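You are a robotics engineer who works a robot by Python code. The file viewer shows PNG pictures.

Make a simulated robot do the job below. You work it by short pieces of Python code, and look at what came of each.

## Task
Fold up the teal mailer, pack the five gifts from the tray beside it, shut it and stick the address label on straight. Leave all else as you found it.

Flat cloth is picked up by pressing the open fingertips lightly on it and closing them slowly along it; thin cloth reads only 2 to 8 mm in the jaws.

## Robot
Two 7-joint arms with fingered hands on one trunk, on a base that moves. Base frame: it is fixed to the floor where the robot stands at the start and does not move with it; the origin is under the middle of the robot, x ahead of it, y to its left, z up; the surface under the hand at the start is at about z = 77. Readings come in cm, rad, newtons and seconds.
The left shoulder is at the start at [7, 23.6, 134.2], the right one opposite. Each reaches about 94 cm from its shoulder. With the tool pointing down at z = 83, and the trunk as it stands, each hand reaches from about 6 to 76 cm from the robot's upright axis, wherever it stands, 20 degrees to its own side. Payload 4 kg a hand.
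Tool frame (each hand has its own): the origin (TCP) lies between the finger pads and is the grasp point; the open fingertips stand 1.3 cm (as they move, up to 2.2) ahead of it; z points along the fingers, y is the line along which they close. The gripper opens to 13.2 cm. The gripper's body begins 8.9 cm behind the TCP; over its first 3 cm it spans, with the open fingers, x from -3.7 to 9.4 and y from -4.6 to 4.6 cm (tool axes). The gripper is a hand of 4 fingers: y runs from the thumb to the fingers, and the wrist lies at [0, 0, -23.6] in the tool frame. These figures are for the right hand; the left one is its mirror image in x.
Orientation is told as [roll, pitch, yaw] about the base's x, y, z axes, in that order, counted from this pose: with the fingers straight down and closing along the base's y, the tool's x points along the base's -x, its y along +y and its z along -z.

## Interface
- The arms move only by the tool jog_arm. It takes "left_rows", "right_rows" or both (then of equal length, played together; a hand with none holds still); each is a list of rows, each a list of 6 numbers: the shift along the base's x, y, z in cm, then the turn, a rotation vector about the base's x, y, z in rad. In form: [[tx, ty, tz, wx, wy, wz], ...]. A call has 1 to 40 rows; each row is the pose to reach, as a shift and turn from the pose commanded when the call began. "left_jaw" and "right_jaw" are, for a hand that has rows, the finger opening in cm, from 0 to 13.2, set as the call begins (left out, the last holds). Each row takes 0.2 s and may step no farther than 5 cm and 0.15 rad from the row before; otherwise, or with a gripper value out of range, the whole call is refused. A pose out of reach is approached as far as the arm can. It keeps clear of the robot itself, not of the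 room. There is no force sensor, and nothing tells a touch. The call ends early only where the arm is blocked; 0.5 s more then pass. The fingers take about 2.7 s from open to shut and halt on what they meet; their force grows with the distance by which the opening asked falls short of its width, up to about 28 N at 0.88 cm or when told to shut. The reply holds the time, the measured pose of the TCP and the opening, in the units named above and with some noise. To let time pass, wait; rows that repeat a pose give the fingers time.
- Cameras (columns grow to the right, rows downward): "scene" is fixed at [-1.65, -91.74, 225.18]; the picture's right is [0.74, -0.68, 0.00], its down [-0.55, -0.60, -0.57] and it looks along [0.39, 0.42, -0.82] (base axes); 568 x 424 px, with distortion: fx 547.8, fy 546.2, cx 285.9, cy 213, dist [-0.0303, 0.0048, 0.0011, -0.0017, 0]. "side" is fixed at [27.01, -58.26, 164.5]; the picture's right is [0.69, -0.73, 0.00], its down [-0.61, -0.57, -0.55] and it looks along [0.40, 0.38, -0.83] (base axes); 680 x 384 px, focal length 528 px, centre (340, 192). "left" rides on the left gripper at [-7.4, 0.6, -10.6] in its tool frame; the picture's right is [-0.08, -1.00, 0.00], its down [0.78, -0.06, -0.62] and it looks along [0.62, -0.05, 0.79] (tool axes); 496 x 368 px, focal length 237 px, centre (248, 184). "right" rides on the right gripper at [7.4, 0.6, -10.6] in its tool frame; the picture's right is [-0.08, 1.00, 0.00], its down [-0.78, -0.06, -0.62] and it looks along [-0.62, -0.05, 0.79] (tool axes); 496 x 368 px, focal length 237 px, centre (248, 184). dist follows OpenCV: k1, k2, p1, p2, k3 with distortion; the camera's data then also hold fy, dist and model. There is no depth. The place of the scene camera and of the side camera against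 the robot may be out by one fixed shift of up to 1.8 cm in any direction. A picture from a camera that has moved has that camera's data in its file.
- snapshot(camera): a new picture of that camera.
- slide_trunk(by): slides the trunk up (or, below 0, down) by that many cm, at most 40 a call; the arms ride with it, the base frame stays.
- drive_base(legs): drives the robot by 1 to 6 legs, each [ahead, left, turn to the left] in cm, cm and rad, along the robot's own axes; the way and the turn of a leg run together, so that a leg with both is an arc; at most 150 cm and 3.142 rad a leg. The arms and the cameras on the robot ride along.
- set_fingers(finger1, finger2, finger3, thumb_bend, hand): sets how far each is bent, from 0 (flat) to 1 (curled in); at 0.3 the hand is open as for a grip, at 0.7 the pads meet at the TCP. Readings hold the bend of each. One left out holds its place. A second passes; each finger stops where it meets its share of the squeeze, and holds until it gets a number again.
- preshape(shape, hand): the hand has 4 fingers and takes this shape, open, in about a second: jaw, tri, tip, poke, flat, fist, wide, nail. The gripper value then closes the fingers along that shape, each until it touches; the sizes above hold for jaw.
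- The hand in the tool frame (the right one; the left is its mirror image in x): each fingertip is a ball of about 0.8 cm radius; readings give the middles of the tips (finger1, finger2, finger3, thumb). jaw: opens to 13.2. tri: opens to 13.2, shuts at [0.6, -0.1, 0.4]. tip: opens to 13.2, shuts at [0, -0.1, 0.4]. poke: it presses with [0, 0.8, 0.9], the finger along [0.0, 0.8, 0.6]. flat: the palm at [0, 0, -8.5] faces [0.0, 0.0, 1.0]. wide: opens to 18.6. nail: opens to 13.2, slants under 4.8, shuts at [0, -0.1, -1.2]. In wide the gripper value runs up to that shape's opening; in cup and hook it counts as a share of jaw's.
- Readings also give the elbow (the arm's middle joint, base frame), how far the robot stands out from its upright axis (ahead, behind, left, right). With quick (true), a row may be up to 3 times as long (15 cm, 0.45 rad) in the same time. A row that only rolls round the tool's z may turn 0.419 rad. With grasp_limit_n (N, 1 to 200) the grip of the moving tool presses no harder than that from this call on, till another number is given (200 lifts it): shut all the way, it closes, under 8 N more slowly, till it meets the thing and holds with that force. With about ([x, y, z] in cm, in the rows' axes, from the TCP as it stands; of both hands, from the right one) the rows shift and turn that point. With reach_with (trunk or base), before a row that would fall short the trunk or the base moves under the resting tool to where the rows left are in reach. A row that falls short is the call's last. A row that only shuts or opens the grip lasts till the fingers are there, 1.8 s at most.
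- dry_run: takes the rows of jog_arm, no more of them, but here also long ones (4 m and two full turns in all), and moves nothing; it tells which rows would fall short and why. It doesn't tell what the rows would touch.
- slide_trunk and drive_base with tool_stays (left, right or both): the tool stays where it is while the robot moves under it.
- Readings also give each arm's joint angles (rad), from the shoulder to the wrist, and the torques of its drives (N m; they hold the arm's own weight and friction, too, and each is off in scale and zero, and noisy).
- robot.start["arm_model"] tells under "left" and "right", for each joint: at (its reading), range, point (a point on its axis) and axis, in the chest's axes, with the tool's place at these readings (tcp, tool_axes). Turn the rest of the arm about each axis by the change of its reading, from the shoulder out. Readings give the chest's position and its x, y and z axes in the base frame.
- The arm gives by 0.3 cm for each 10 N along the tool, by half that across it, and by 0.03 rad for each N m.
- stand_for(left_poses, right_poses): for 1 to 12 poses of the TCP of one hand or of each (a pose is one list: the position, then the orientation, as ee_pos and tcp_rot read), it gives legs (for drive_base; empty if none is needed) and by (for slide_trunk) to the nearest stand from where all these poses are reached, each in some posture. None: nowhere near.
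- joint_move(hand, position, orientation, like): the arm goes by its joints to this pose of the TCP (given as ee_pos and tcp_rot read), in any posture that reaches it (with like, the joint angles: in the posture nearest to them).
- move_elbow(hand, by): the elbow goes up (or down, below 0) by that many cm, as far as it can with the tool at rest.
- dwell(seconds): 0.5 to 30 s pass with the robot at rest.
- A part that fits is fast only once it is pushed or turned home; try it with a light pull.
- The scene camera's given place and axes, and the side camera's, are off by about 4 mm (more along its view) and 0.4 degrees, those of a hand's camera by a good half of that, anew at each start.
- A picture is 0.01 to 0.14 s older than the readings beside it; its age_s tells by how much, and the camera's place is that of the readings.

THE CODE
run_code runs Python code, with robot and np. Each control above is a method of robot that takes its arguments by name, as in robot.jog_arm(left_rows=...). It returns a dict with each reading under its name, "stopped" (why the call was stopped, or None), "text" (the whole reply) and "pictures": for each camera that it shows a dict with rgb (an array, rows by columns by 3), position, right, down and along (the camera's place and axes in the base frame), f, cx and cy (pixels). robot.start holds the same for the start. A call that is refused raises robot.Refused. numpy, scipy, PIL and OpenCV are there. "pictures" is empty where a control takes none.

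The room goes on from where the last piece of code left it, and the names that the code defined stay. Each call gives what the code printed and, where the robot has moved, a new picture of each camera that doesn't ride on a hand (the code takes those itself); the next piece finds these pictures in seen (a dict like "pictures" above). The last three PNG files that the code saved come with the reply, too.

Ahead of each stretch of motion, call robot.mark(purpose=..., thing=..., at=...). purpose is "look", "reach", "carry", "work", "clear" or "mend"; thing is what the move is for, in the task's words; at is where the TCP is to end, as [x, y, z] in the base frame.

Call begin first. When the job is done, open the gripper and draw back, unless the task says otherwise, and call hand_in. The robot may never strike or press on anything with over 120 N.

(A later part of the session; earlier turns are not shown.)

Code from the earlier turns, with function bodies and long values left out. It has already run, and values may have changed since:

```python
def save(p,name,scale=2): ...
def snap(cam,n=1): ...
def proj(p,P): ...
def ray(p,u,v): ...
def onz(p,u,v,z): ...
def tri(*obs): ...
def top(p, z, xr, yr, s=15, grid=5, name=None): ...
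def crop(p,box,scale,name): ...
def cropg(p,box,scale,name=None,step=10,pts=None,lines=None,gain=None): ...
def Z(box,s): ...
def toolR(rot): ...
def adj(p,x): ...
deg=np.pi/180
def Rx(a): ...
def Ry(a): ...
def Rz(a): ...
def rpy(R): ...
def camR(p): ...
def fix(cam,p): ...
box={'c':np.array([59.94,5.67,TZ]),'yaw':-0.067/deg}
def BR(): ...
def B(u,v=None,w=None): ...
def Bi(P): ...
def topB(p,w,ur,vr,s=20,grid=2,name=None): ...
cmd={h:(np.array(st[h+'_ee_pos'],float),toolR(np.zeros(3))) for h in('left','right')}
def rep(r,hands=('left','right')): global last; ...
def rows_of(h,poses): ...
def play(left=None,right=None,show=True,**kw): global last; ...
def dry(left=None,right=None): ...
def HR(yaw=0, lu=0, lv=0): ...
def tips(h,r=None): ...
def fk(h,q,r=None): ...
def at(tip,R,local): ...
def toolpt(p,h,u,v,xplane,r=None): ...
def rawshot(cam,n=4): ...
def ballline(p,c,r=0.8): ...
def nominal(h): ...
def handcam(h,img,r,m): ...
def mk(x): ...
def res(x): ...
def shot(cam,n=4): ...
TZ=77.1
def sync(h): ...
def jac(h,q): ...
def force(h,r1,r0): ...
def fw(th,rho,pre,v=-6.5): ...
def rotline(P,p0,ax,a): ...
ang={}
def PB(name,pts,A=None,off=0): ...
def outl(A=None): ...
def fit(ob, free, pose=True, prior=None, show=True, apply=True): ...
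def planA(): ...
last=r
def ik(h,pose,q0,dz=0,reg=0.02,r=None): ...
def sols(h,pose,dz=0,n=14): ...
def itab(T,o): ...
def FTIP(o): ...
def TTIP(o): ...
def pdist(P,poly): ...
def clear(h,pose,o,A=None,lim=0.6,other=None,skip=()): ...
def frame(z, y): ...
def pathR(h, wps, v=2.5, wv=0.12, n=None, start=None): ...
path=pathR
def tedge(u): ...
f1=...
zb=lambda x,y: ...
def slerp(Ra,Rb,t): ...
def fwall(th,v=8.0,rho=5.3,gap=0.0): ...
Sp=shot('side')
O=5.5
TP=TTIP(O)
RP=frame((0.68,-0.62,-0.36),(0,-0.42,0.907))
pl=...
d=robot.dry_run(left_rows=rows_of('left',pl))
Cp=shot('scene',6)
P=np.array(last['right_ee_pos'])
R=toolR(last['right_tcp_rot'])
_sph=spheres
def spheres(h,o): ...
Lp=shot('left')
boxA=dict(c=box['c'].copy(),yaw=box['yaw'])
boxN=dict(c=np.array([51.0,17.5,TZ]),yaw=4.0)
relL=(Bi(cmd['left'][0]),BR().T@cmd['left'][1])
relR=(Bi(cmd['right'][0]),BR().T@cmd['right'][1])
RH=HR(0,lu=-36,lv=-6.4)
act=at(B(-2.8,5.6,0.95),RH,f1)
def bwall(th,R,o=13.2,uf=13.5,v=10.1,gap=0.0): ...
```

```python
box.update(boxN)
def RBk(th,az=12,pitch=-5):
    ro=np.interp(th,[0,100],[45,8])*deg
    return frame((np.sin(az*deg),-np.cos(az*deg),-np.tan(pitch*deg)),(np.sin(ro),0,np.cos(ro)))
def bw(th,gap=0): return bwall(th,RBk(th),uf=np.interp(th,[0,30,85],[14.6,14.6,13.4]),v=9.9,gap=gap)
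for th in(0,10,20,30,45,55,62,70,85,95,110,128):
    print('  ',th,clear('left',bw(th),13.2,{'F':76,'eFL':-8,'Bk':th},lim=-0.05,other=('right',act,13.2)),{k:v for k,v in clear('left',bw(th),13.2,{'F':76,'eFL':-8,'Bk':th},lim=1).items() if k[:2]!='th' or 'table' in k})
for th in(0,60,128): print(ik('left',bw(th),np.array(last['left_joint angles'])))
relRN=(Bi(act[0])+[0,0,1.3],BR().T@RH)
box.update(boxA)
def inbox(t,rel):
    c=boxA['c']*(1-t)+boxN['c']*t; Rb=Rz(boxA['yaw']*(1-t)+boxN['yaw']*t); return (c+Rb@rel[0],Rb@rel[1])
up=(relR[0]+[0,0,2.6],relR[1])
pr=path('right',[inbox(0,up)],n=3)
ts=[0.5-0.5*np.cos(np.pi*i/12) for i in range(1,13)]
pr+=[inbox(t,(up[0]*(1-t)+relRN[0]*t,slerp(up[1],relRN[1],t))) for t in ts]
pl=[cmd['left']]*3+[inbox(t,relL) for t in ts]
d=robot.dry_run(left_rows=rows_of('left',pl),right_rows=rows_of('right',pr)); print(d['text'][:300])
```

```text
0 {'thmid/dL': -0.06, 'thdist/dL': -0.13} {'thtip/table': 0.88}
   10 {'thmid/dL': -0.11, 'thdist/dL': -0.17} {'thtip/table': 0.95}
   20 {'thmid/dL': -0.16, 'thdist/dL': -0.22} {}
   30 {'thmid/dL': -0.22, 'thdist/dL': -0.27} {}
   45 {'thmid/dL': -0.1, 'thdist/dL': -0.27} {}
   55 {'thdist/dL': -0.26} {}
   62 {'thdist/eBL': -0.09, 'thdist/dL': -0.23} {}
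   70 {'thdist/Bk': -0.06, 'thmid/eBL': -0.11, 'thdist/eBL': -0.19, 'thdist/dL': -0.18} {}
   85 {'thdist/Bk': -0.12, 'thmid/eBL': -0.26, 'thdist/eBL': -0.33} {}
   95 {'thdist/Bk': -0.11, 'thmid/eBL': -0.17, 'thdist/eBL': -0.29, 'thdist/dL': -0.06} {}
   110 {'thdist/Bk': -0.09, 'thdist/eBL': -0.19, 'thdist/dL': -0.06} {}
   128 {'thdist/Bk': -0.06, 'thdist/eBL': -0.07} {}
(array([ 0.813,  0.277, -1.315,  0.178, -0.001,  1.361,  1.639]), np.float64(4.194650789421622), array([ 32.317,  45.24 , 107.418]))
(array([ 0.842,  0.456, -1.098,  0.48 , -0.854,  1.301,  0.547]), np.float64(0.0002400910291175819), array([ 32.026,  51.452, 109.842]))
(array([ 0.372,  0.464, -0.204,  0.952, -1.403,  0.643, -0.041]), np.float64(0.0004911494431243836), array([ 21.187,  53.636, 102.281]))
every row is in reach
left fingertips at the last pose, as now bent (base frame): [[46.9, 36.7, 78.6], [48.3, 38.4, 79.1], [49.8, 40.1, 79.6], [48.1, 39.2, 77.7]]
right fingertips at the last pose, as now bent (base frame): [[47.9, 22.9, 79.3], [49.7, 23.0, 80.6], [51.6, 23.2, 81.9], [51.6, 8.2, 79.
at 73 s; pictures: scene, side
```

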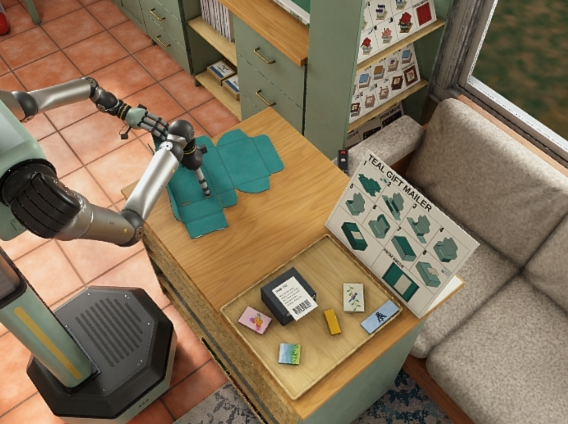

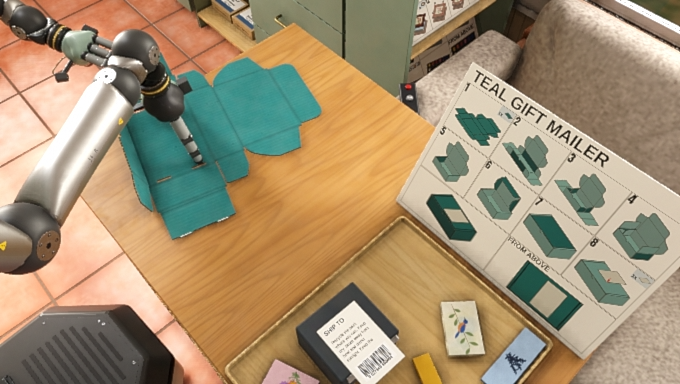

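```python
boxN=dict(c=np.array([48.8,17.7,TZ]),yaw=4.5)
pr=path('right',[inbox(0,up)],n=3)+[inbox(t,(up[0]*(1-t)+relRN[0]*t,slerp(up[1],relRN[1],t))) for t in ts]
pl=[cmd['left']]*3+[inbox(t,relL) for t in ts]
d=robot.dry_run(left_rows=rows_of('left',pl),right_rows=rows_of('right',pr)); print(d['text'][:100])
if 'every row is in reach' in d['text']:
    robot.mark(purpose='mend',thing='teal mailer, turned back by its left wing',at=list(pl[-1][0]))
    r=play(pl,pr); box.update(boxN)
    Sp=shot('side'); cropg(Sp,(40,40,320,250),5,'b.png',lines=outl()); Rp=shot('right'); cropg(Rp,(0,0,496,368),3,'r.png',lines=outl())
```

```text
every row is in reach
left fingertips at the last pose, as now bent (base frame): [[44.5, 36.8, 78.6
left pos [45.74 38.9  78.82] err [ 0.12 -0.12  0.02] roterr [-0.005 -0.002  0.003] w 0.23 box [-15.22  17.82   1.72]
   q [-0.424, 0.321, 0.253, 1.712, -0.833, 0.066, -0.199] tau [2.23, 6.7, 4.42, 4.98, 0.03, 0.68, 0.09]
right pos [48.22 15.87 80.33] err [ 0.01  0.02 -0.09] roterr [-0.009  0.003 -0.008] w 13.12 box [-5.08 -3.01  3.23]
   q [0.3, 0.405, -1.148, 1.897, 0.244, -1.258, -0.7] tau [9.86, -3.14, 6.19, 6.12, 0.66, -0.01, -0.02]
['clock: 76.0', "left joints allow a turn about the tool's z of: [3.316, -3.491]", "right joints allow a turn about the tool's z of: [2.094, -4.712]"]
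at 76 s; pictures: scene, side, b.png, r.png
```

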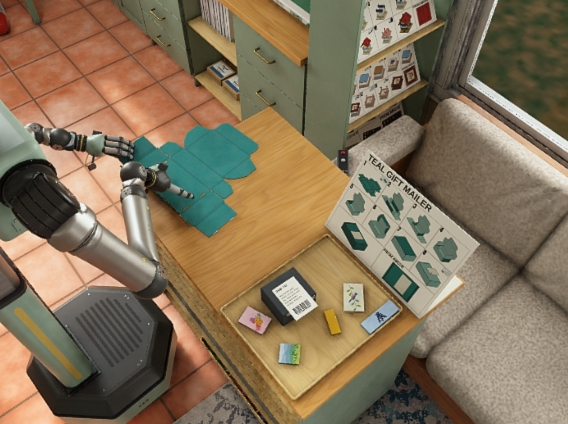

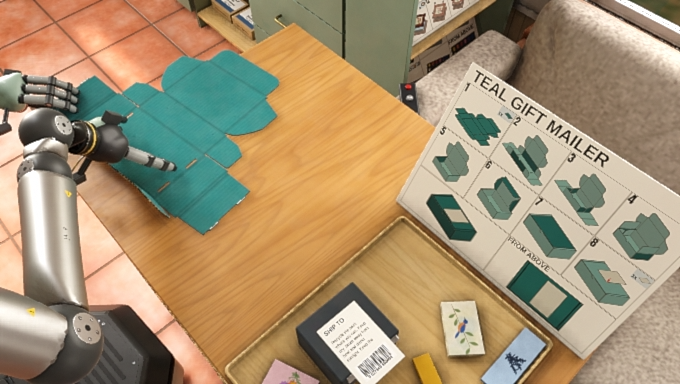

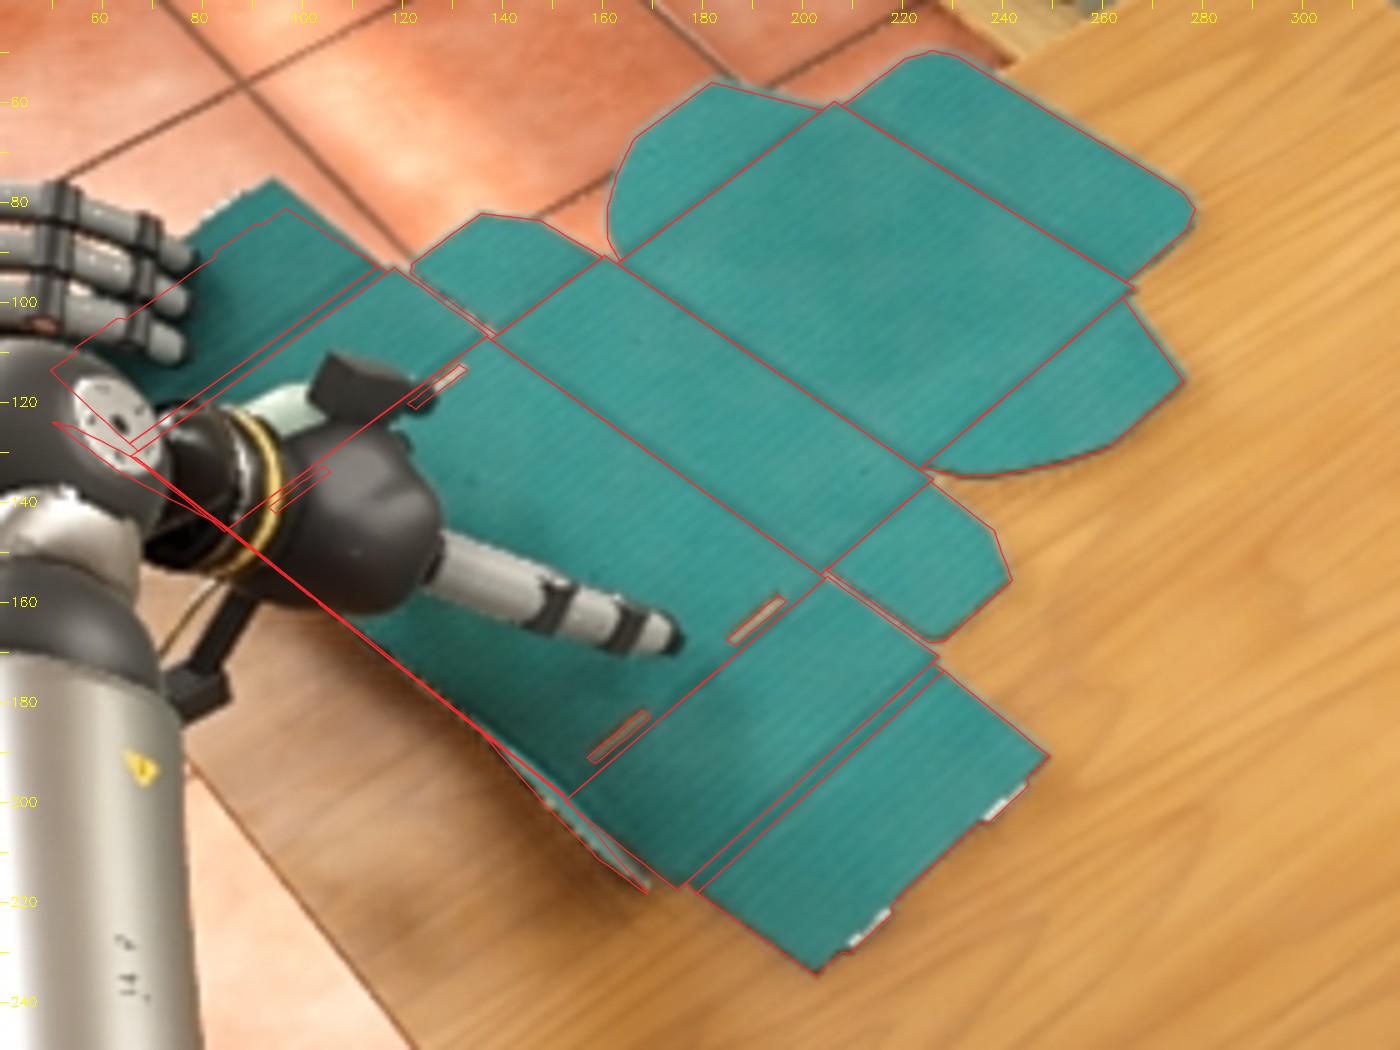

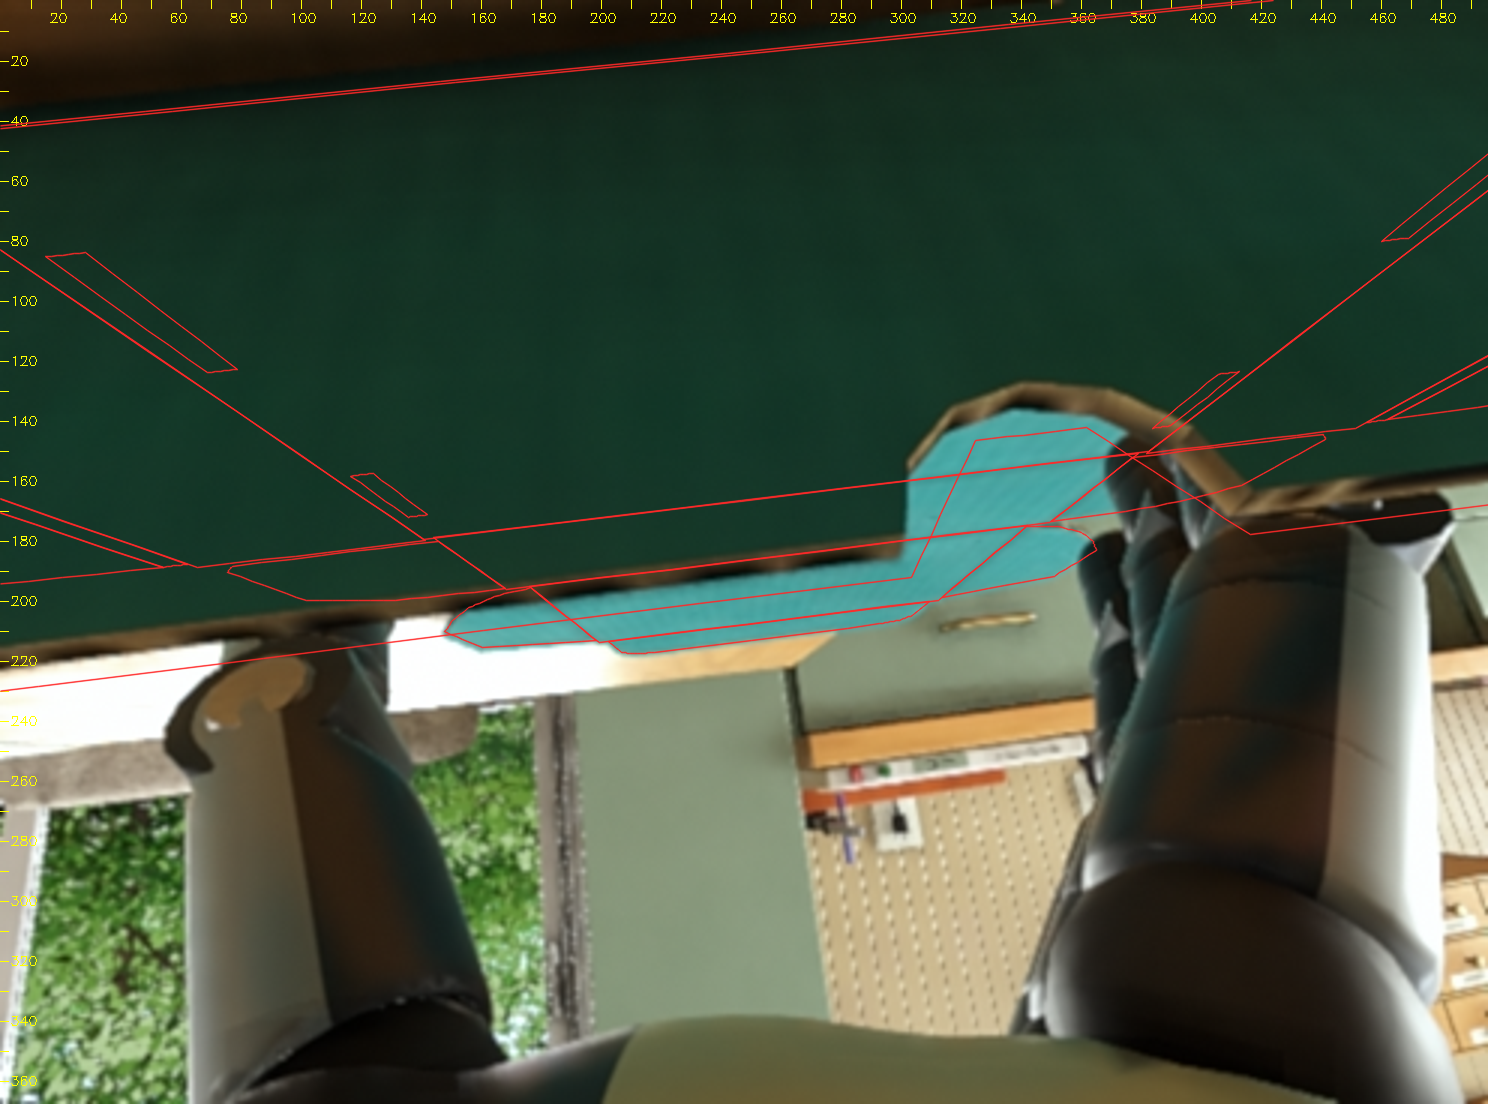

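```python
robot.mark(purpose='reach',thing='back wall and lid of the teal mailer',at=list(bw(0,0.6)[0]))
r=robot.slide_trunk(by=-7,tool_stays='both'); rep(r); print(r['chest position'])
ang['F']=74; ang['sL']=7; ang['iL']=7
RH=HR(0,lu=-36,lv=-6.4); act=at(B(-2.8,5.6,0.95),RH,f1); hold=(act[0]+[0,0,-0.9],RH)
c0=cmd['left']; TP=TTIP(13.2); R_=RBk(0)
pl=[c0]*2+path('left',[(c0[0]+BR()@[-0.3,2.0,0.3],c0[1]),(B(5,25,3.2),slerp(c0[1],R_,0.4)),at(B(14.5,20.5,-2.6),R_,TP),at(B(15.2,13.5,-2.0),R_,TP),bw(0,0.7)],v=2.2)
for i,p in enumerate(pl):
    o=min(13.2,max(0,i*0.98)); print(round(o,1),np.round(Bi(p[0]+p[1]@TTIP(o)),1),clear('left',p,o,lim=0.6))
pr=path('right',[hold],n=5)
d=robot.dry_run(left_rows=rows_of('left',pl+[bw(th) for th in(0,10,20,30,45,60,75,90,105,118,128)])); print(d['text'][:300])
```

```text
left pos [45.74 38.88 78.83] err [ 0.12 -0.14  0.03] roterr [-0.009 -0.001 -0.001] w 0.3 box [-1.39 21.35  1.73]
   q [-0.473, 0.339, 0.328, 1.944, -0.881, -0.028, -0.019] tau [1.66, 6.64, 4.45, 5.33, 0.48, 0.72, 0.0]
right pos [48.32 15.9  80.43] err [0.11 0.05 0.01] roterr [-0.001 -0.001 -0.005] w 13.12 box [-0.62 -1.76  3.33]
   q [0.298, 0.384, -1.054, 2.056, 0.208, -1.431, -0.754] tau [10.1, -3.31, 5.94, 6.62, 0.6, -0.01, -0.03]
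['clock: 77.8']
[0.22, 15.23, 123.16]
0 [-1.3 21.7  0.7] {'f1dist/iL': 0.52, 'f1tip/iL': 0.09, 'f2tip/iL': 0.38, 'thmid/iL': 0.46, 'thdist/iL': -0.37, 'thtip/iL': -0.53}
1.0 [-1.3 21.9  0.2] {'f1tip/iL': 0.55, 'thdist/iL': 0.08, 'thtip/iL': -0.06}
2.0 [-1.4 22.7 -0.1] {'thdist/iL': 0.59, 'thtip/iL': 0.47}
2.9 [-1.6 24.3 -0.3] {}
3.9 [-1.2 25.2 -0.5] {}
4.9 [ 0.  25.6 -0.6] {}
5.9 [ 1.6 25.7 -0.9] {}
6.9 [ 3.2 25.5 -1.1] {}
7.8 [ 4.6 25.1 -1.5] {}
8.8 [ 6.2 24.6 -1.9] {}
9.8 [ 8.  23.9 -2.2] {}
10.8 [ 9.8 23.1 -2.4] {}
11.8 [11.5 22.2 -2.6] {}
12.7 [12.9 21.5 -2.7] {}
13.2 [14.  20.8 -2.6] {}
13.2 [14.7 20.3 -2.6] {}
13.2 [15.  18.6 -2.5] {}
13.2 [15.2 16.2 -2.3] {}
13.2 [15.2 13.7 -2. ] {}
13.2 [15.  11.7 -1.8] {}
13.2 [14.7 10.4 -1.6] {}
13.2 [14.6  9.9 -1.5] {'thmid/dL': 0.49, 'thdist/dL': 0.55}
left hand would fall short: row 14, 15, 16, 17, 18, 19, 20, 21, 22 (row 14: the arm is stretched; short by 0.8 cm and 0.035 rad; another posture of the arm reaches the last pose; with reach_with the robot looks for a place from which the rows are in reach)
left fingertips at the last pose, as now be
at 78 s; pictures: scene, side
```

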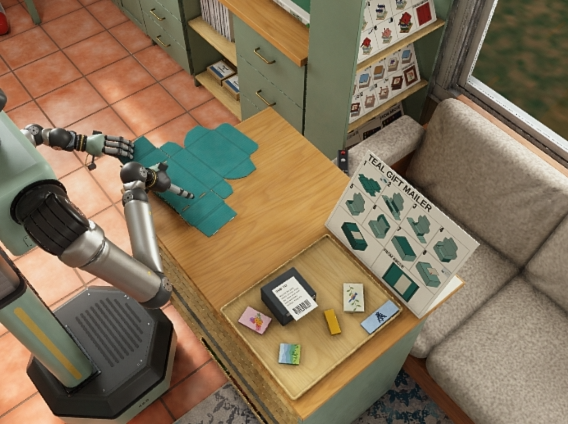

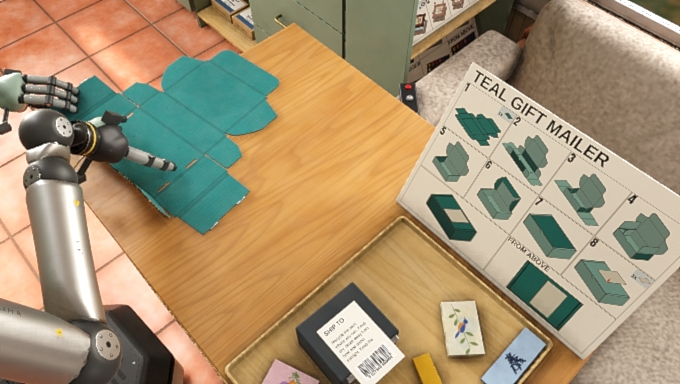

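```python
THS=[0,4,9,15,22,30,39,49,59,69,79,89,99,108,116,122,127,130]
def bw2(i,gap=0):
    th=THS[i]; o=min(13.2,5+0.95*i)
    az=np.interp(th,[0,20,80],[30,27,12]); pitch=np.interp(th,[0,30,70],[0,-4,-5]); ro=np.interp(th,[0,40,100],[15,25,8])*deg
    R=frame((np.sin(az*deg),-np.cos(az*deg),-np.tan(pitch*deg)),(np.sin(ro),0,np.cos(ro)))
    return bwall(th,R,o=o,uf=np.interp(th,[0,40,95],[14.8,14.8,13.4]),v=9.9,gap=gap),o
for i,th in enumerate(THS):
    p,o=bw2(i); cl=clear('left',p,o,{'F':76,'eFL':-8,'Bk':th},lim=1,other=('right',act,13.2))
    print(th,o,{k:v for k,v in cl.items() if v<-0.05 or k[:2]!='th' or 'table' in k})
p0,_=bw2(0,0.7); R_=p0[1]; TP=TTIP(5)
pl=[c0]*2+path('left',[(c0[0]+BR()@[0.3,1.6,0.2],c0[1]),(B(6,22.5,1.7),slerp(c0[1],R_,0.6)),at(B(13.5,17,-1.9),R_,TP),p0],v=2.2)
for i,p in enumerate(pl):
    o=min(5,max(0,i*0.98)); print(round(o,1),np.round(Bi(p[0]+p[1]@TTIP(o)),1),clear('left',p,o,lim=0.6))
d=robot.dry_run(left_rows=rows_of('left',pl+[bw2(i)[0] for i in range(len(THS))])); print(d['text'][:300])
```

```text
0 5.0 {'body/eBL': -0.31, 'body/oL': -0.41, 'body/sL': -0.6, 'body/iL': -1.69, 'wrist/iL': -0.44}
4 5.95 {'thprox/eBL': -0.64, 'body/eBL': 0.16, 'body/oL': 0.24, 'body/sL': 0.09, 'body/iL': -0.77, 'wrist/iL': 0.35}
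9 6.9 {'thprox/eBL': -1.01, 'body/eBL': 0.84, 'body/iL': 0.28}
15 7.85 {'thprox/eBL': -1.21}
22 8.8 {'thprox/eBL': -1.11, 'thmid/eBL': -0.42, 'thdist/dL': -0.13}
30 9.75 {'thprox/eBL': -0.81, 'thmid/eBL': -0.96, 'thdist/dL': -0.26}
39 10.7 {'thmid/eBL': -0.81, 'thdist/dL': -0.36}
49 11.649999999999999 {'thmid/eBL': -0.21, 'thmid/dL': -0.13, 'thdist/dL': -0.42}
59 12.6 {'thmid/dL': -0.18, 'thdist/dL': -0.42}
69 13.2 {'thmid/dL': -0.16, 'thdist/dL': -0.37}
79 13.2 {'thdist/eBL': -0.11, 'thdist/dL': -0.25}
89 13.2 {'thdist/Bk': -0.1, 'thmid/eBL': -0.11, 'thdist/eBL': -0.23, 'thdist/dL': -0.14}
99 13.2 {'thdist/Bk': -0.11, 'thmid/eBL': -0.13, 'thdist/eBL': -0.27, 'thdist/dL': -0.07}
108 13.2 {'thdist/Bk': -0.09, 'thdist/eBL': -0.2, 'thdist/dL': -0.07}
116 13.2 {'thdist/Bk': -0.08, 'thdist/eBL': -0.14}
122 13.2 {'thdist/Bk': -0.07, 'thdist/eBL': -0.1}
127 13.2 {'thdist/Bk': -0.06, 'thdist/eBL': -0.08}
130 13.2 {'thdist/Bk': -0.06, 'thdist/eBL': -0.06}
0 [-1.3 21.7  0.7] {'f1dist/iL': 0.52, 'f1tip/iL': 0.09, 'f2tip/iL': 0.38, 'thmid/iL': 0.46, 'thdist/iL': -0.37, 'thtip/iL': -0.53}
1.0 [-1.3 21.9  0.2] {'f1tip/iL': 0.55, 'thdist/iL': 0.08, 'thtip/iL': -0.06}
2.0 [-1.2 22.7 -0.1] {'thdist/iL': 0.6, 'thtip/iL': 0.47}
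2.9 [-1.  24.  -0.4] {}
3.9 [ 0.1 23.9 -0.9] {}
4.9 [ 2.2 23.5 -1.6] {}
5 [ 4.5 22.9 -1.7] {}
5 [ 6.5 22.4 -1.8] {}
5 [ 8.4 21.5 -1.8] {}
5 [10.4 20.3 -1.9] {}
5 [12.1 18.8 -1.9] {'cam/iL': 0.33}
5 [13.3 17.4 -1.9] {'body/iL': 0.33, 'cam/iL': -0.13}
5 [14.  16.  -1.9] {'body/iL': -0.55, 'cam/iL': 0.13}
5 [14.5 14.1 -1.8] {'body/iL': -0.84, 'cam/iL': 0.46}
5 [14.8 12.  -1.7] {'body/iL': -1.2}
5 [14.8 10.4 -1.6] {'body/eBL': 0.17, 'body/oL': 0.02, 'body/sL': -0.28, 'body/iL': -2.49, 'wrist/iL': -0.64}
5 [14.8  9.9 -1.6] {'thprox/eBL': 0.46, 'body/eBL': -0.37, 'body/oL': -0.47, 'body/sL': -0.66, 'body/iL': -2.83, 'wrist/iL': -1.16}
every row is in reach
left fingertips at the last pose, as now bent (base frame): [[50.2, 28.1, 91.2], [52.3, 28.8, 90.7], [54.5, 29.5, 90.2], [52.1, 28.7, 89.1]]
at 78 s; pictures: scene, side
```

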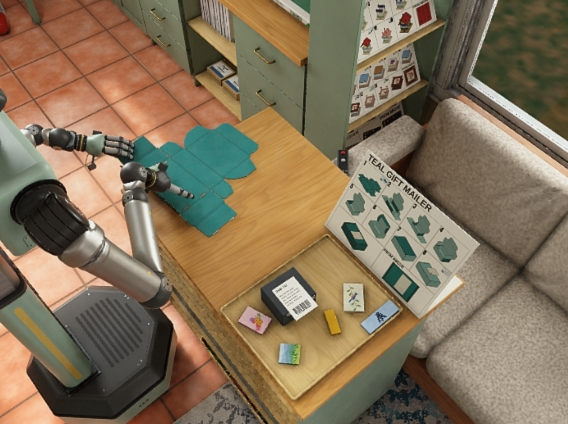

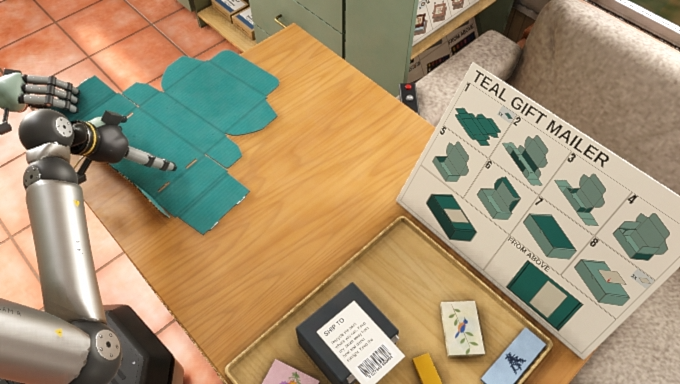

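```python
def RBx(az,pitch,ro): return frame((np.sin(az*deg),-np.cos(az*deg),-np.tan(pitch*deg)),(np.sin(ro*deg),0,np.cos(ro*deg)))
def reachL(p,h='left'):
    s=np.array(last['chest position'])+[6.56,23.54 if h=='left' else -23.54,0]; return np.linalg.norm(p[0]-23.6*p[1][:,2]-s)
for th in(0,20,45):
    best=[]
    for az in(14,18,22,26):
      for pitch in(-5,3):
        for ro in(10,25,40):
          for uf in(15,16,17):
            p=bwall(th,RBx(az,pitch,ro),uf=uf,v=9.7); cl=clear('left',p,13.2,{'F':76,'eFL':-8,'Bk':th,'sL':7,'iL':7},lim=0.3)
            pen=min([0]+[v for k,v in cl.items() if 'eBL' in k or k[:2]!='th']); pen2=min([0]+[v for k,v in cl.items() if 'dL' in k])
            best.append((round(-pen-0.4*pen2+0.15*max(0,reachL(p)-65)+0.03*(uf-15),2),az,pitch,ro,uf,pen,pen2,round(reachL(p),1)))
    best.sort(); print(th); [print('  ',b) for b in best[:5]]
```

```text
0
   (0.21, 22, 3, 40, 15, -0.01, -0.49, np.float64(64.9))
   (0.22, 18, 3, 25, 15, 0, -0.54, np.float64(64.5))
   (0.23, 14, 3, 10, 15, 0, -0.57, np.float64(64.1))
   (0.25, 26, -5, 25, 16, 0, -0.54, np.float64(64.5))
   (0.27, 22, -5, 10, 16, 0, -0.59, np.float64(64.2))
20
   (0.18, 18, -5, 25, 15, 0, -0.45, np.float64(64.7))
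   (0.18, 22, -5, 25, 15, 0, -0.46, np.float64(63.3))
   (np.float64(0.18), 22, -5, 40, 15, 0, -0.38, np.float64(65.2))
   (0.19, 18, -5, 10, 15, 0, -0.47, np.float64(62.9))
   (0.2, 14, -5, 10, 15, 0, -0.5, np.float64(64.3))
45
   (np.float64(0.19), 14, -5, 40, 15, 0, -0.47, np.float64(65.0))
   (0.22, 18, -5, 40, 15, 0, -0.56, np.float64(63.6))
   (0.24, 22, -5, 40, 15, 0, -0.61, np.float64(62.1))
   (0.26, 14, -5, 25, 15, 0, -0.64, np.float64(63.1))
   (0.26, 26, -5, 40, 15, 0, -0.65, np.float64(60.6))
at 78 s; pictures: none, as the robot has not moved
```

```python
def bw(th,gap=0):
    R=RBx(np.interp(th,[0,25,70],[19,19,12]),np.interp(th,[0,40],[-3,-5]),np.interp(th,[0,45,105],[25,30,8]))
    return bwall(th,R,uf=np.interp(th,[0,35,90],[15,15,13.3]),v=9.9,gap=gap)
c0=cmd['left']; TP=TTIP(13.2); R_=bw(0)[1]
pl=[c0]*2+path('left',[(c0[0]+BR()@[-0.3,2.0,0.3],c0[1]),(B(4.5,24.6,3.4),slerp(c0[1],R_,0.4)),at(B(13.6,19.5,-2.6),R_,TP),at(B(15.0,13.5,-2.1),R_,TP),bw(0,0.9)],v=2.0)
for i,p in enumerate(pl):
    o=min(13.2,max(0,i*0.98)); cl=clear('left',p,o,lim=0.6)
    if cl and i>2: print(i,round(o,1),np.round(Bi(p[0]+p[1]@TTIP(o)),1),cl)
for th in THS: print(th,{k:v for k,v in clear('left',bw(th),13.2,{'F':76,'eFL':-8,'Bk':th},lim=1,other=('right',act,13.2)).items() if v<-0.3 or k[:2]!='th' or 'table' in k})
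d=robot.dry_run(left_rows=rows_of('left',pl+[bw(th) for th in THS[::2]])); print(d['text'][:300])
if 'every row is in reach' in d['text']:
    r=play(pl,pr,left_jaw=13.2); print(Bi(tips('left')),Bi(tips('right')))
    Lp=shot('left'); cropg(Lp,(0,0,496,368),3,'l.png',lines=outl())
```

```text
18 13.2 [15.  10.3 -1.8] {'thprox/eBL': 0.5, 'thmid/eBL': 0.18}
19 13.2 [15.   9.9 -1.8] {'thprox/eBL': 0.26, 'thmid/eBL': -0.06, 'thmid/dL': 0.47, 'thdist/dL': 0.58}
0 {}
4 {'thdist/dL': -0.33}
9 {'thdist/dL': -0.36}
15 {'thmid/dL': -0.32, 'thdist/dL': -0.4}
22 {'thmid/dL': -0.38, 'thdist/dL': -0.44}
30 {'thmid/dL': -0.45, 'thdist/dL': -0.47}
39 {'thmid/dL': -0.44, 'thdist/dL': -0.46}
49 {'thmid/dL': -0.31, 'thdist/dL': -0.4}
59 {'thdist/dL': -0.33}
69 {}
79 {}
89 {'thdist/eBL': -0.34}
99 {'thdist/eBL': -0.31}
108 {}
116 {}
122 {}
127 {}
130 {}
every row is in reach
left fingertips at the last pose, as now bent (base frame): [[50.6, 28.1, 91.3], [52.7, 28.8, 90.8], [54.8, 29.5, 90.3], [52.5, 28.7, 89.2]]
left pos [65.46 30.68 82.3 ] err [-0.01 -0.03  0.09] roterr [-0.006  0.004 -0.   ] w 13.21 box [17.63 11.63  5.2 ]
   q [0.78, 0.422, -0.709, 0.421, -1.182, 1.002, 0.262] tau [21.34, 5.26, 4.79, 3.38, -0.83, 0.91, 0.24]
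right pos [48.31 15.93 79.07] err [0.1  0.08 0.85] roterr [-0.007 -0.006 -0.003] w 13.18 box [-0.63 -1.73  1.97]
   q [0.321, 0.4, -1.101, 2.026, 0.227, -1.398, -0.73] tau [2.8, 1.3, 2.23, -0.32, 0.06, -1.52, 0.21]
['clock: 82.3', "left joints allow a turn about the tool's z of: [5.411, -2.793]", "right joints allow a turn about the tool's z of: [2.793, -4.887]"]
[[18.626 11.97  12.858]
 [20.521 12.508 11.995]
 [22.487 13.145 10.984]
 [14.883  9.872 -1.676]] [[-2.684  5.886  0.875]
 [-0.762  5.69   2.162]
 [ 1.13   5.793  3.454]
 [ 0.094 -9.274  1.031]]
at 82 s; pictures: scene, side, l.png
```

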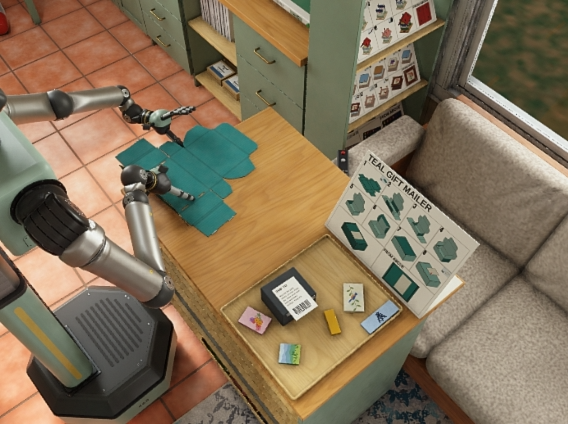

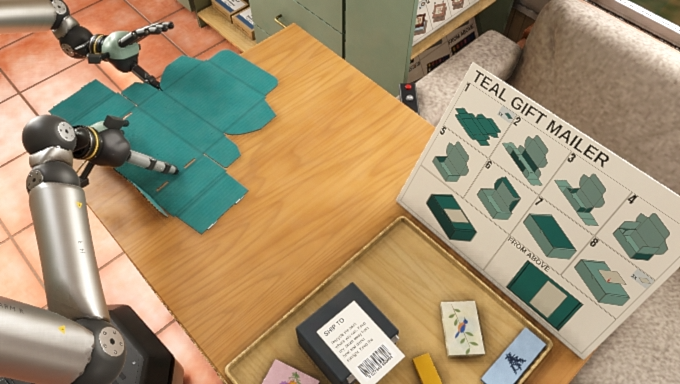

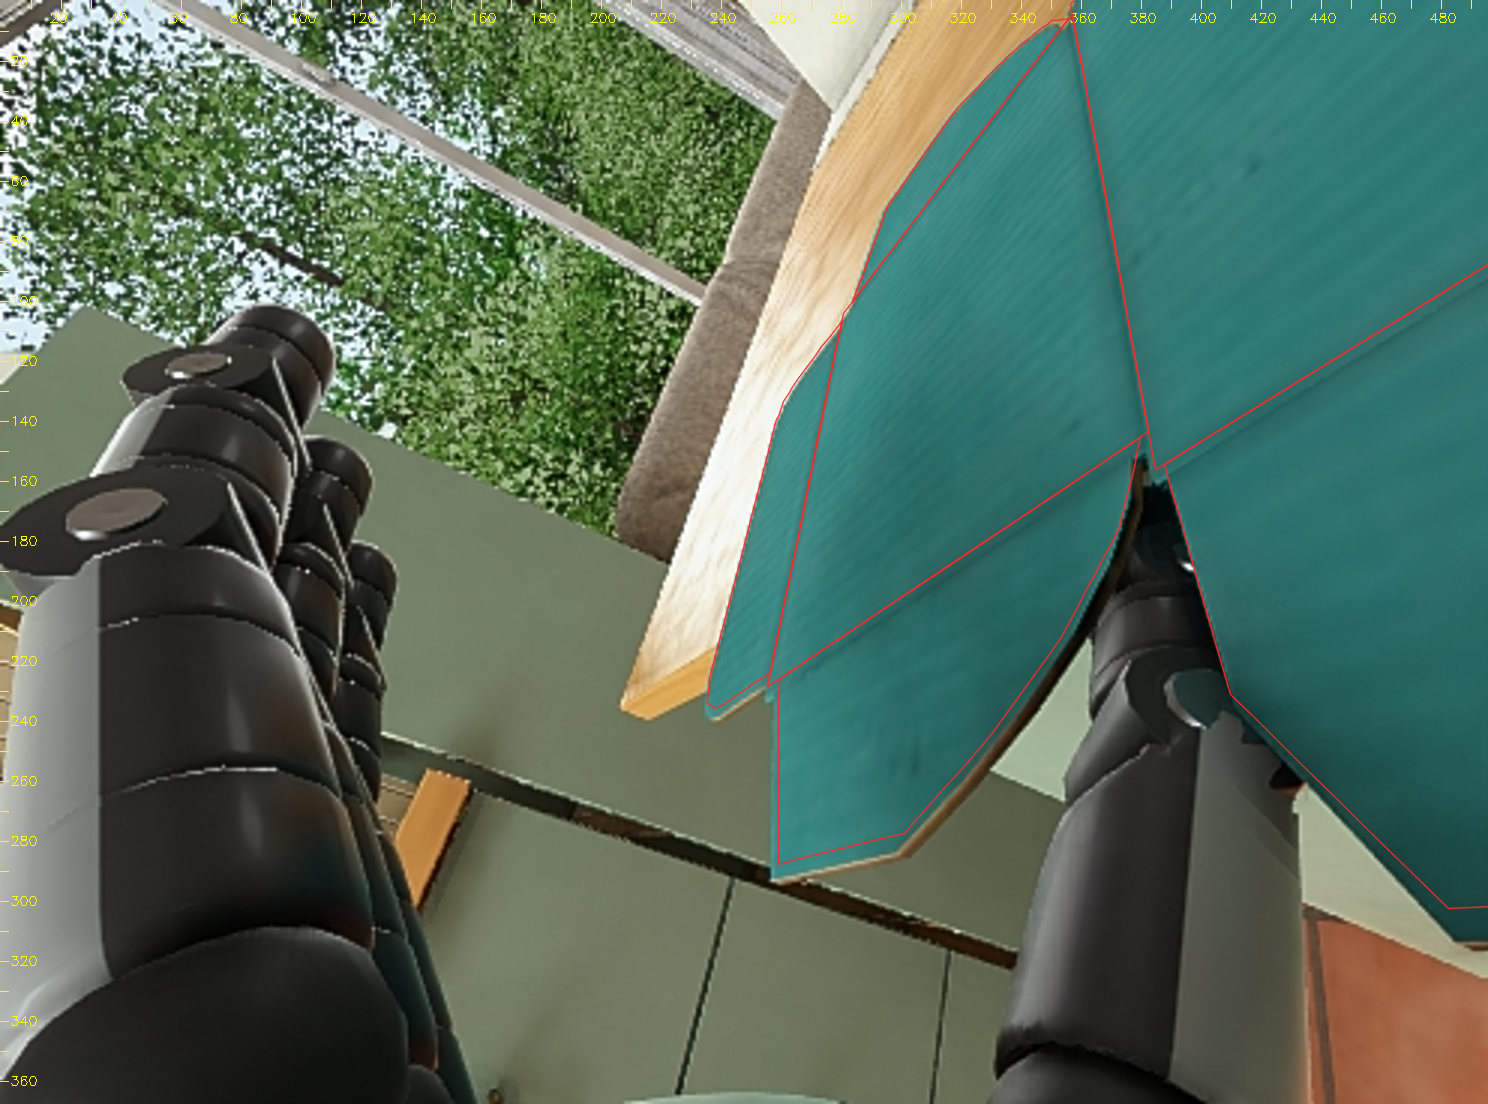

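```python
box['c']=B(0,0.3,0)
robot.mark(purpose='work',thing='back wall of the teal mailer',at=list(bw(128)[0]))
r0=dict(last)
r=play([bw(th) for th in(-2,3,9,16,24,33,42,51,60,69,78,87,94,98)],None); print(Bi(tips('left')),force('left',r,r0),Bi(tips('right')))
Lp=shot('left'); cropg(Lp,(0,0,496,368),3,'l.png',lines=outl({'F':74,'Bk':95})); Sp=shot('side'); cropg(Sp,(40,0,320,250),5,'b.png',lines=outl({'F':74,'Bk':95}))
```

```text
left pos [56.03 29.72 91.32] err [ 0.06 -0.14  0.29] roterr [-0.007 -0.003 -0.002] w 13.21 box [ 8.15 11.12 14.22]
   q [0.29, 0.609, -0.23, 1.354, -1.117, 0.698, 0.428] tau [12.26, 8.9, 4.88, 4.41, -1.01, 0.74, 0.33]
['clock: 85.5', "left joints allow a turn about the tool's z of: [4.887, -2.618]"]
[[ 7.286 11.227 21.9  ]
 [ 9.378 11.571 21.541]
 [11.585 12.009 21.059]
 [ 7.064  9.807  6.998]] [ 6.343 -8.051  4.13 ] [[-2.663  5.508  0.903]
 [-0.743  5.303  2.19 ]
 [ 1.15   5.397  3.482]
 [-0.023 -9.668  1.176]]
at 86 s; pictures: scene, side, l.png, b.png
```

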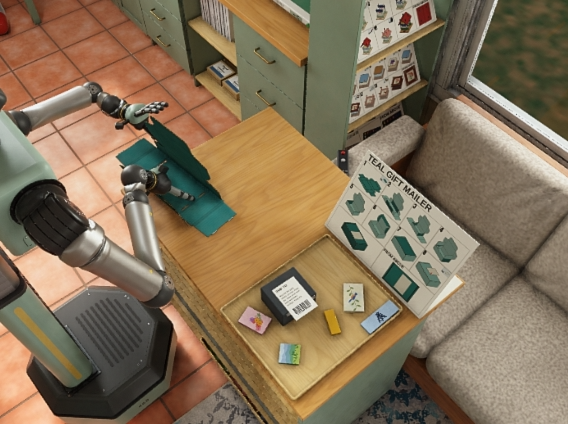

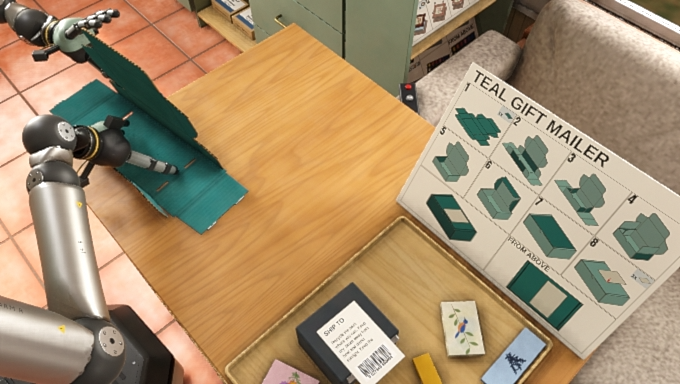

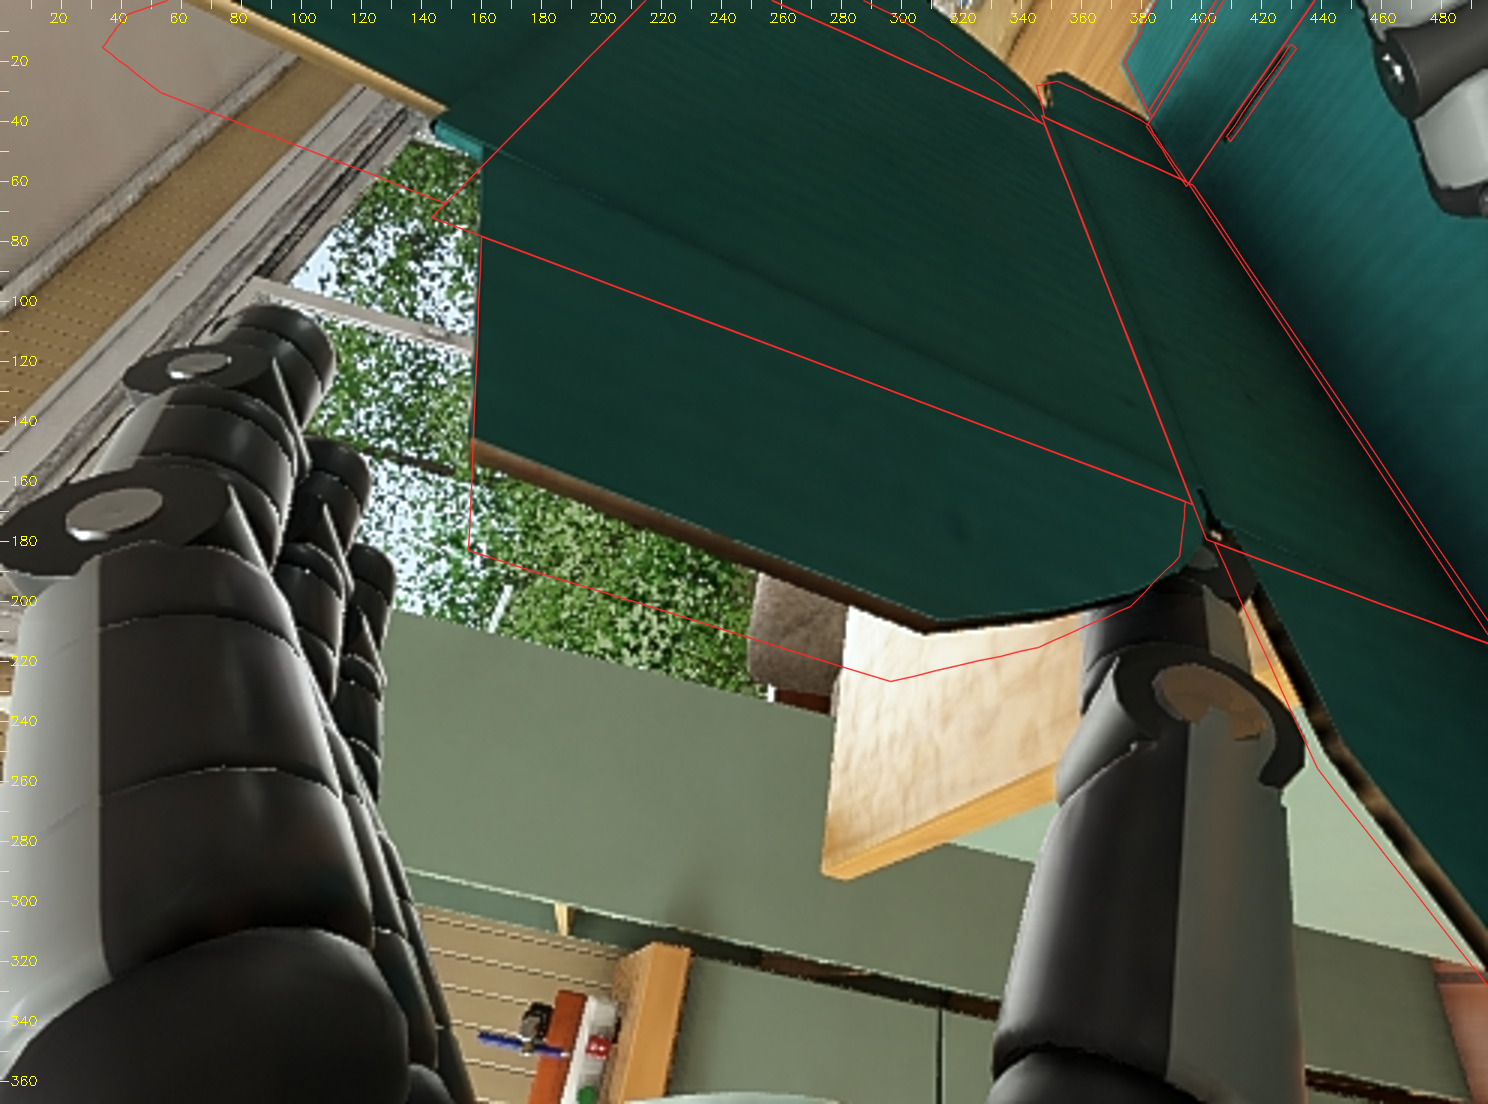

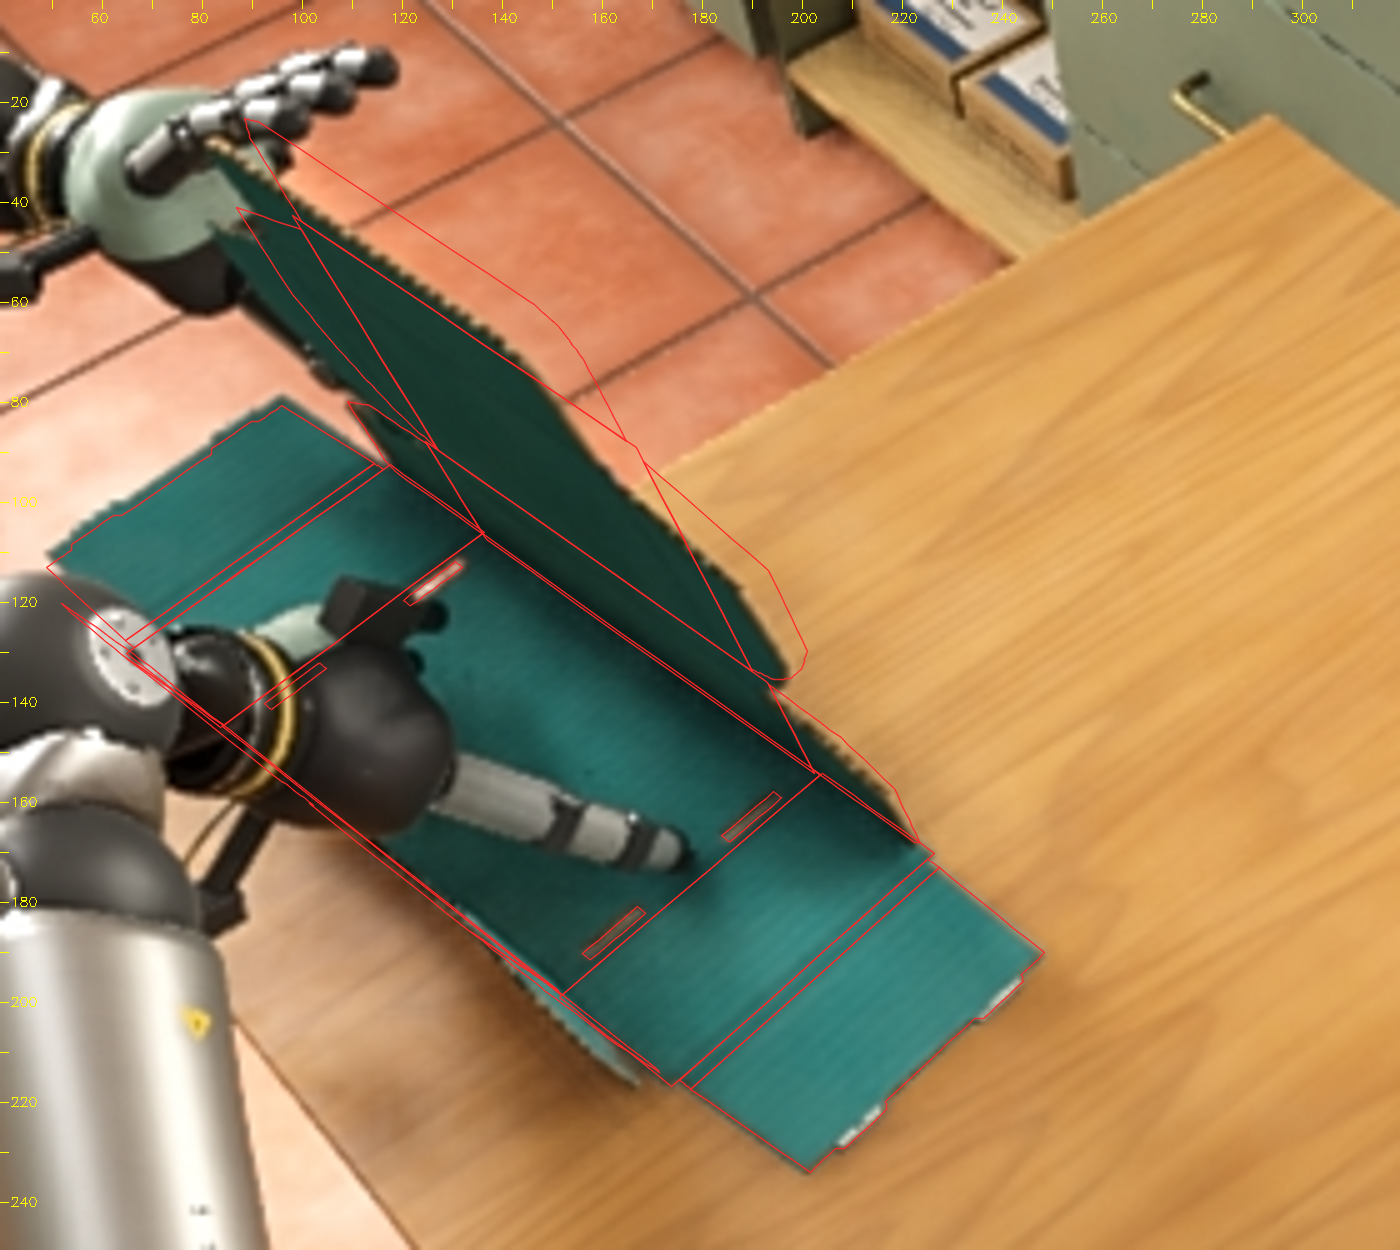

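```python
print(box, ang)
print(last['text'])
for th in (98,108,116,122,128):
    p=bw(th); print(th, np.round(p[0],2), np.round(Bi(p[0]),2))
print(robot.dry_run(left_rows=rows_of('left',[bw(th) for th in (104,110,116,122,128)]))['text'])
```

```text
{'c': array([48.776, 17.999, 77.1  ]), 'yaw': 4.5} {'F': 74, 'eFR': np.float64(-8.496672421017253), 'eFL': np.float64(-8.633639326684277), 'sL': 7, 'iL': 7}
clock: 85.5
left_ee_pos: [56.03, 29.72, 91.32]
left_tcp_rot: [1.667, -0.18, -2.873]
left_width: 13.21
left_shape: jaw
left_bend: [0.3, 0.3, 0.29, 0.3]
left_fingertips: [[-2.19, 7.4, 0.44], [-0.04, 7.42, 0.5], [2.26, 7.35, 0.48], [0.0, -7.41, 0.37]]
left_joint angles: [0.29, 0.609, -0.23, 1.354, -1.117, 0.698, 0.428]
left_joint torques: [12.26, 8.9, 4.88, 4.41, -1.01, 0.74, 0.33]
left_elbow: [18.56, 57.88, 96.34]
right_ee_pos: [48.29, 15.84, 79.11]
right_tcp_rot: [0.101, -0.634, 0.076]
right_width: 13.13
right_shape: jaw
right_bend: [0.29, 0.3, 0.3, 0.3]
right_fingertips: [[2.29, 7.61, 0.46], [-0.02, 7.4, 0.54], [-2.31, 7.49, 0.63], [-0.03, -7.62, 0.29]]
right_joint angles: [0.325, 0.4, -1.105, 2.023, 0.23, -1.398, -0.726]
right_joint torques: [3.07, 0.39, 1.4, -0.11, -0.09, -1.58, 0.14]
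right_elbow: [18.79, -19.43, 92.18]
left joints allow a turn about the tool's z of: [4.887, -2.618]
trunk travel left (down, up): [-71.2, 22.8]
robot x, y, heading: [-0.17, 15.28, -0.003]
stands out: [60.5, 28.8, 50.5, 41.7]
chest position: [0.18, 15.26, 123.21]
chest axes: [[1.0, -0.0002, -0.0012], [0.0002, 1.0, -0.001], [0.0012, 0.001, 1.0]]
98 [55.97 29.86 91.03] [ 8.1  11.26 13.93]
108 [54.53 29.68 91.  ] [ 6.65 11.19 13.9 ]
116 [53.66 29.61 90.79] [ 5.78 11.19 13.69]
122 [53.03 29.56 90.56] [ 5.15 11.19 13.46]
128 [52.42 29.51 90.26] [ 4.54 11.19 13.16]
every row is in reach
left fingertips at the last pose, as now bent (base frame): [[51.2, 29.3, 98.0], [53.4, 29.9, 97.6], [55.6, 30.6, 97.3], [51.7, 28.1, 82.9]]
at 86 s; pictures: scene, side
```

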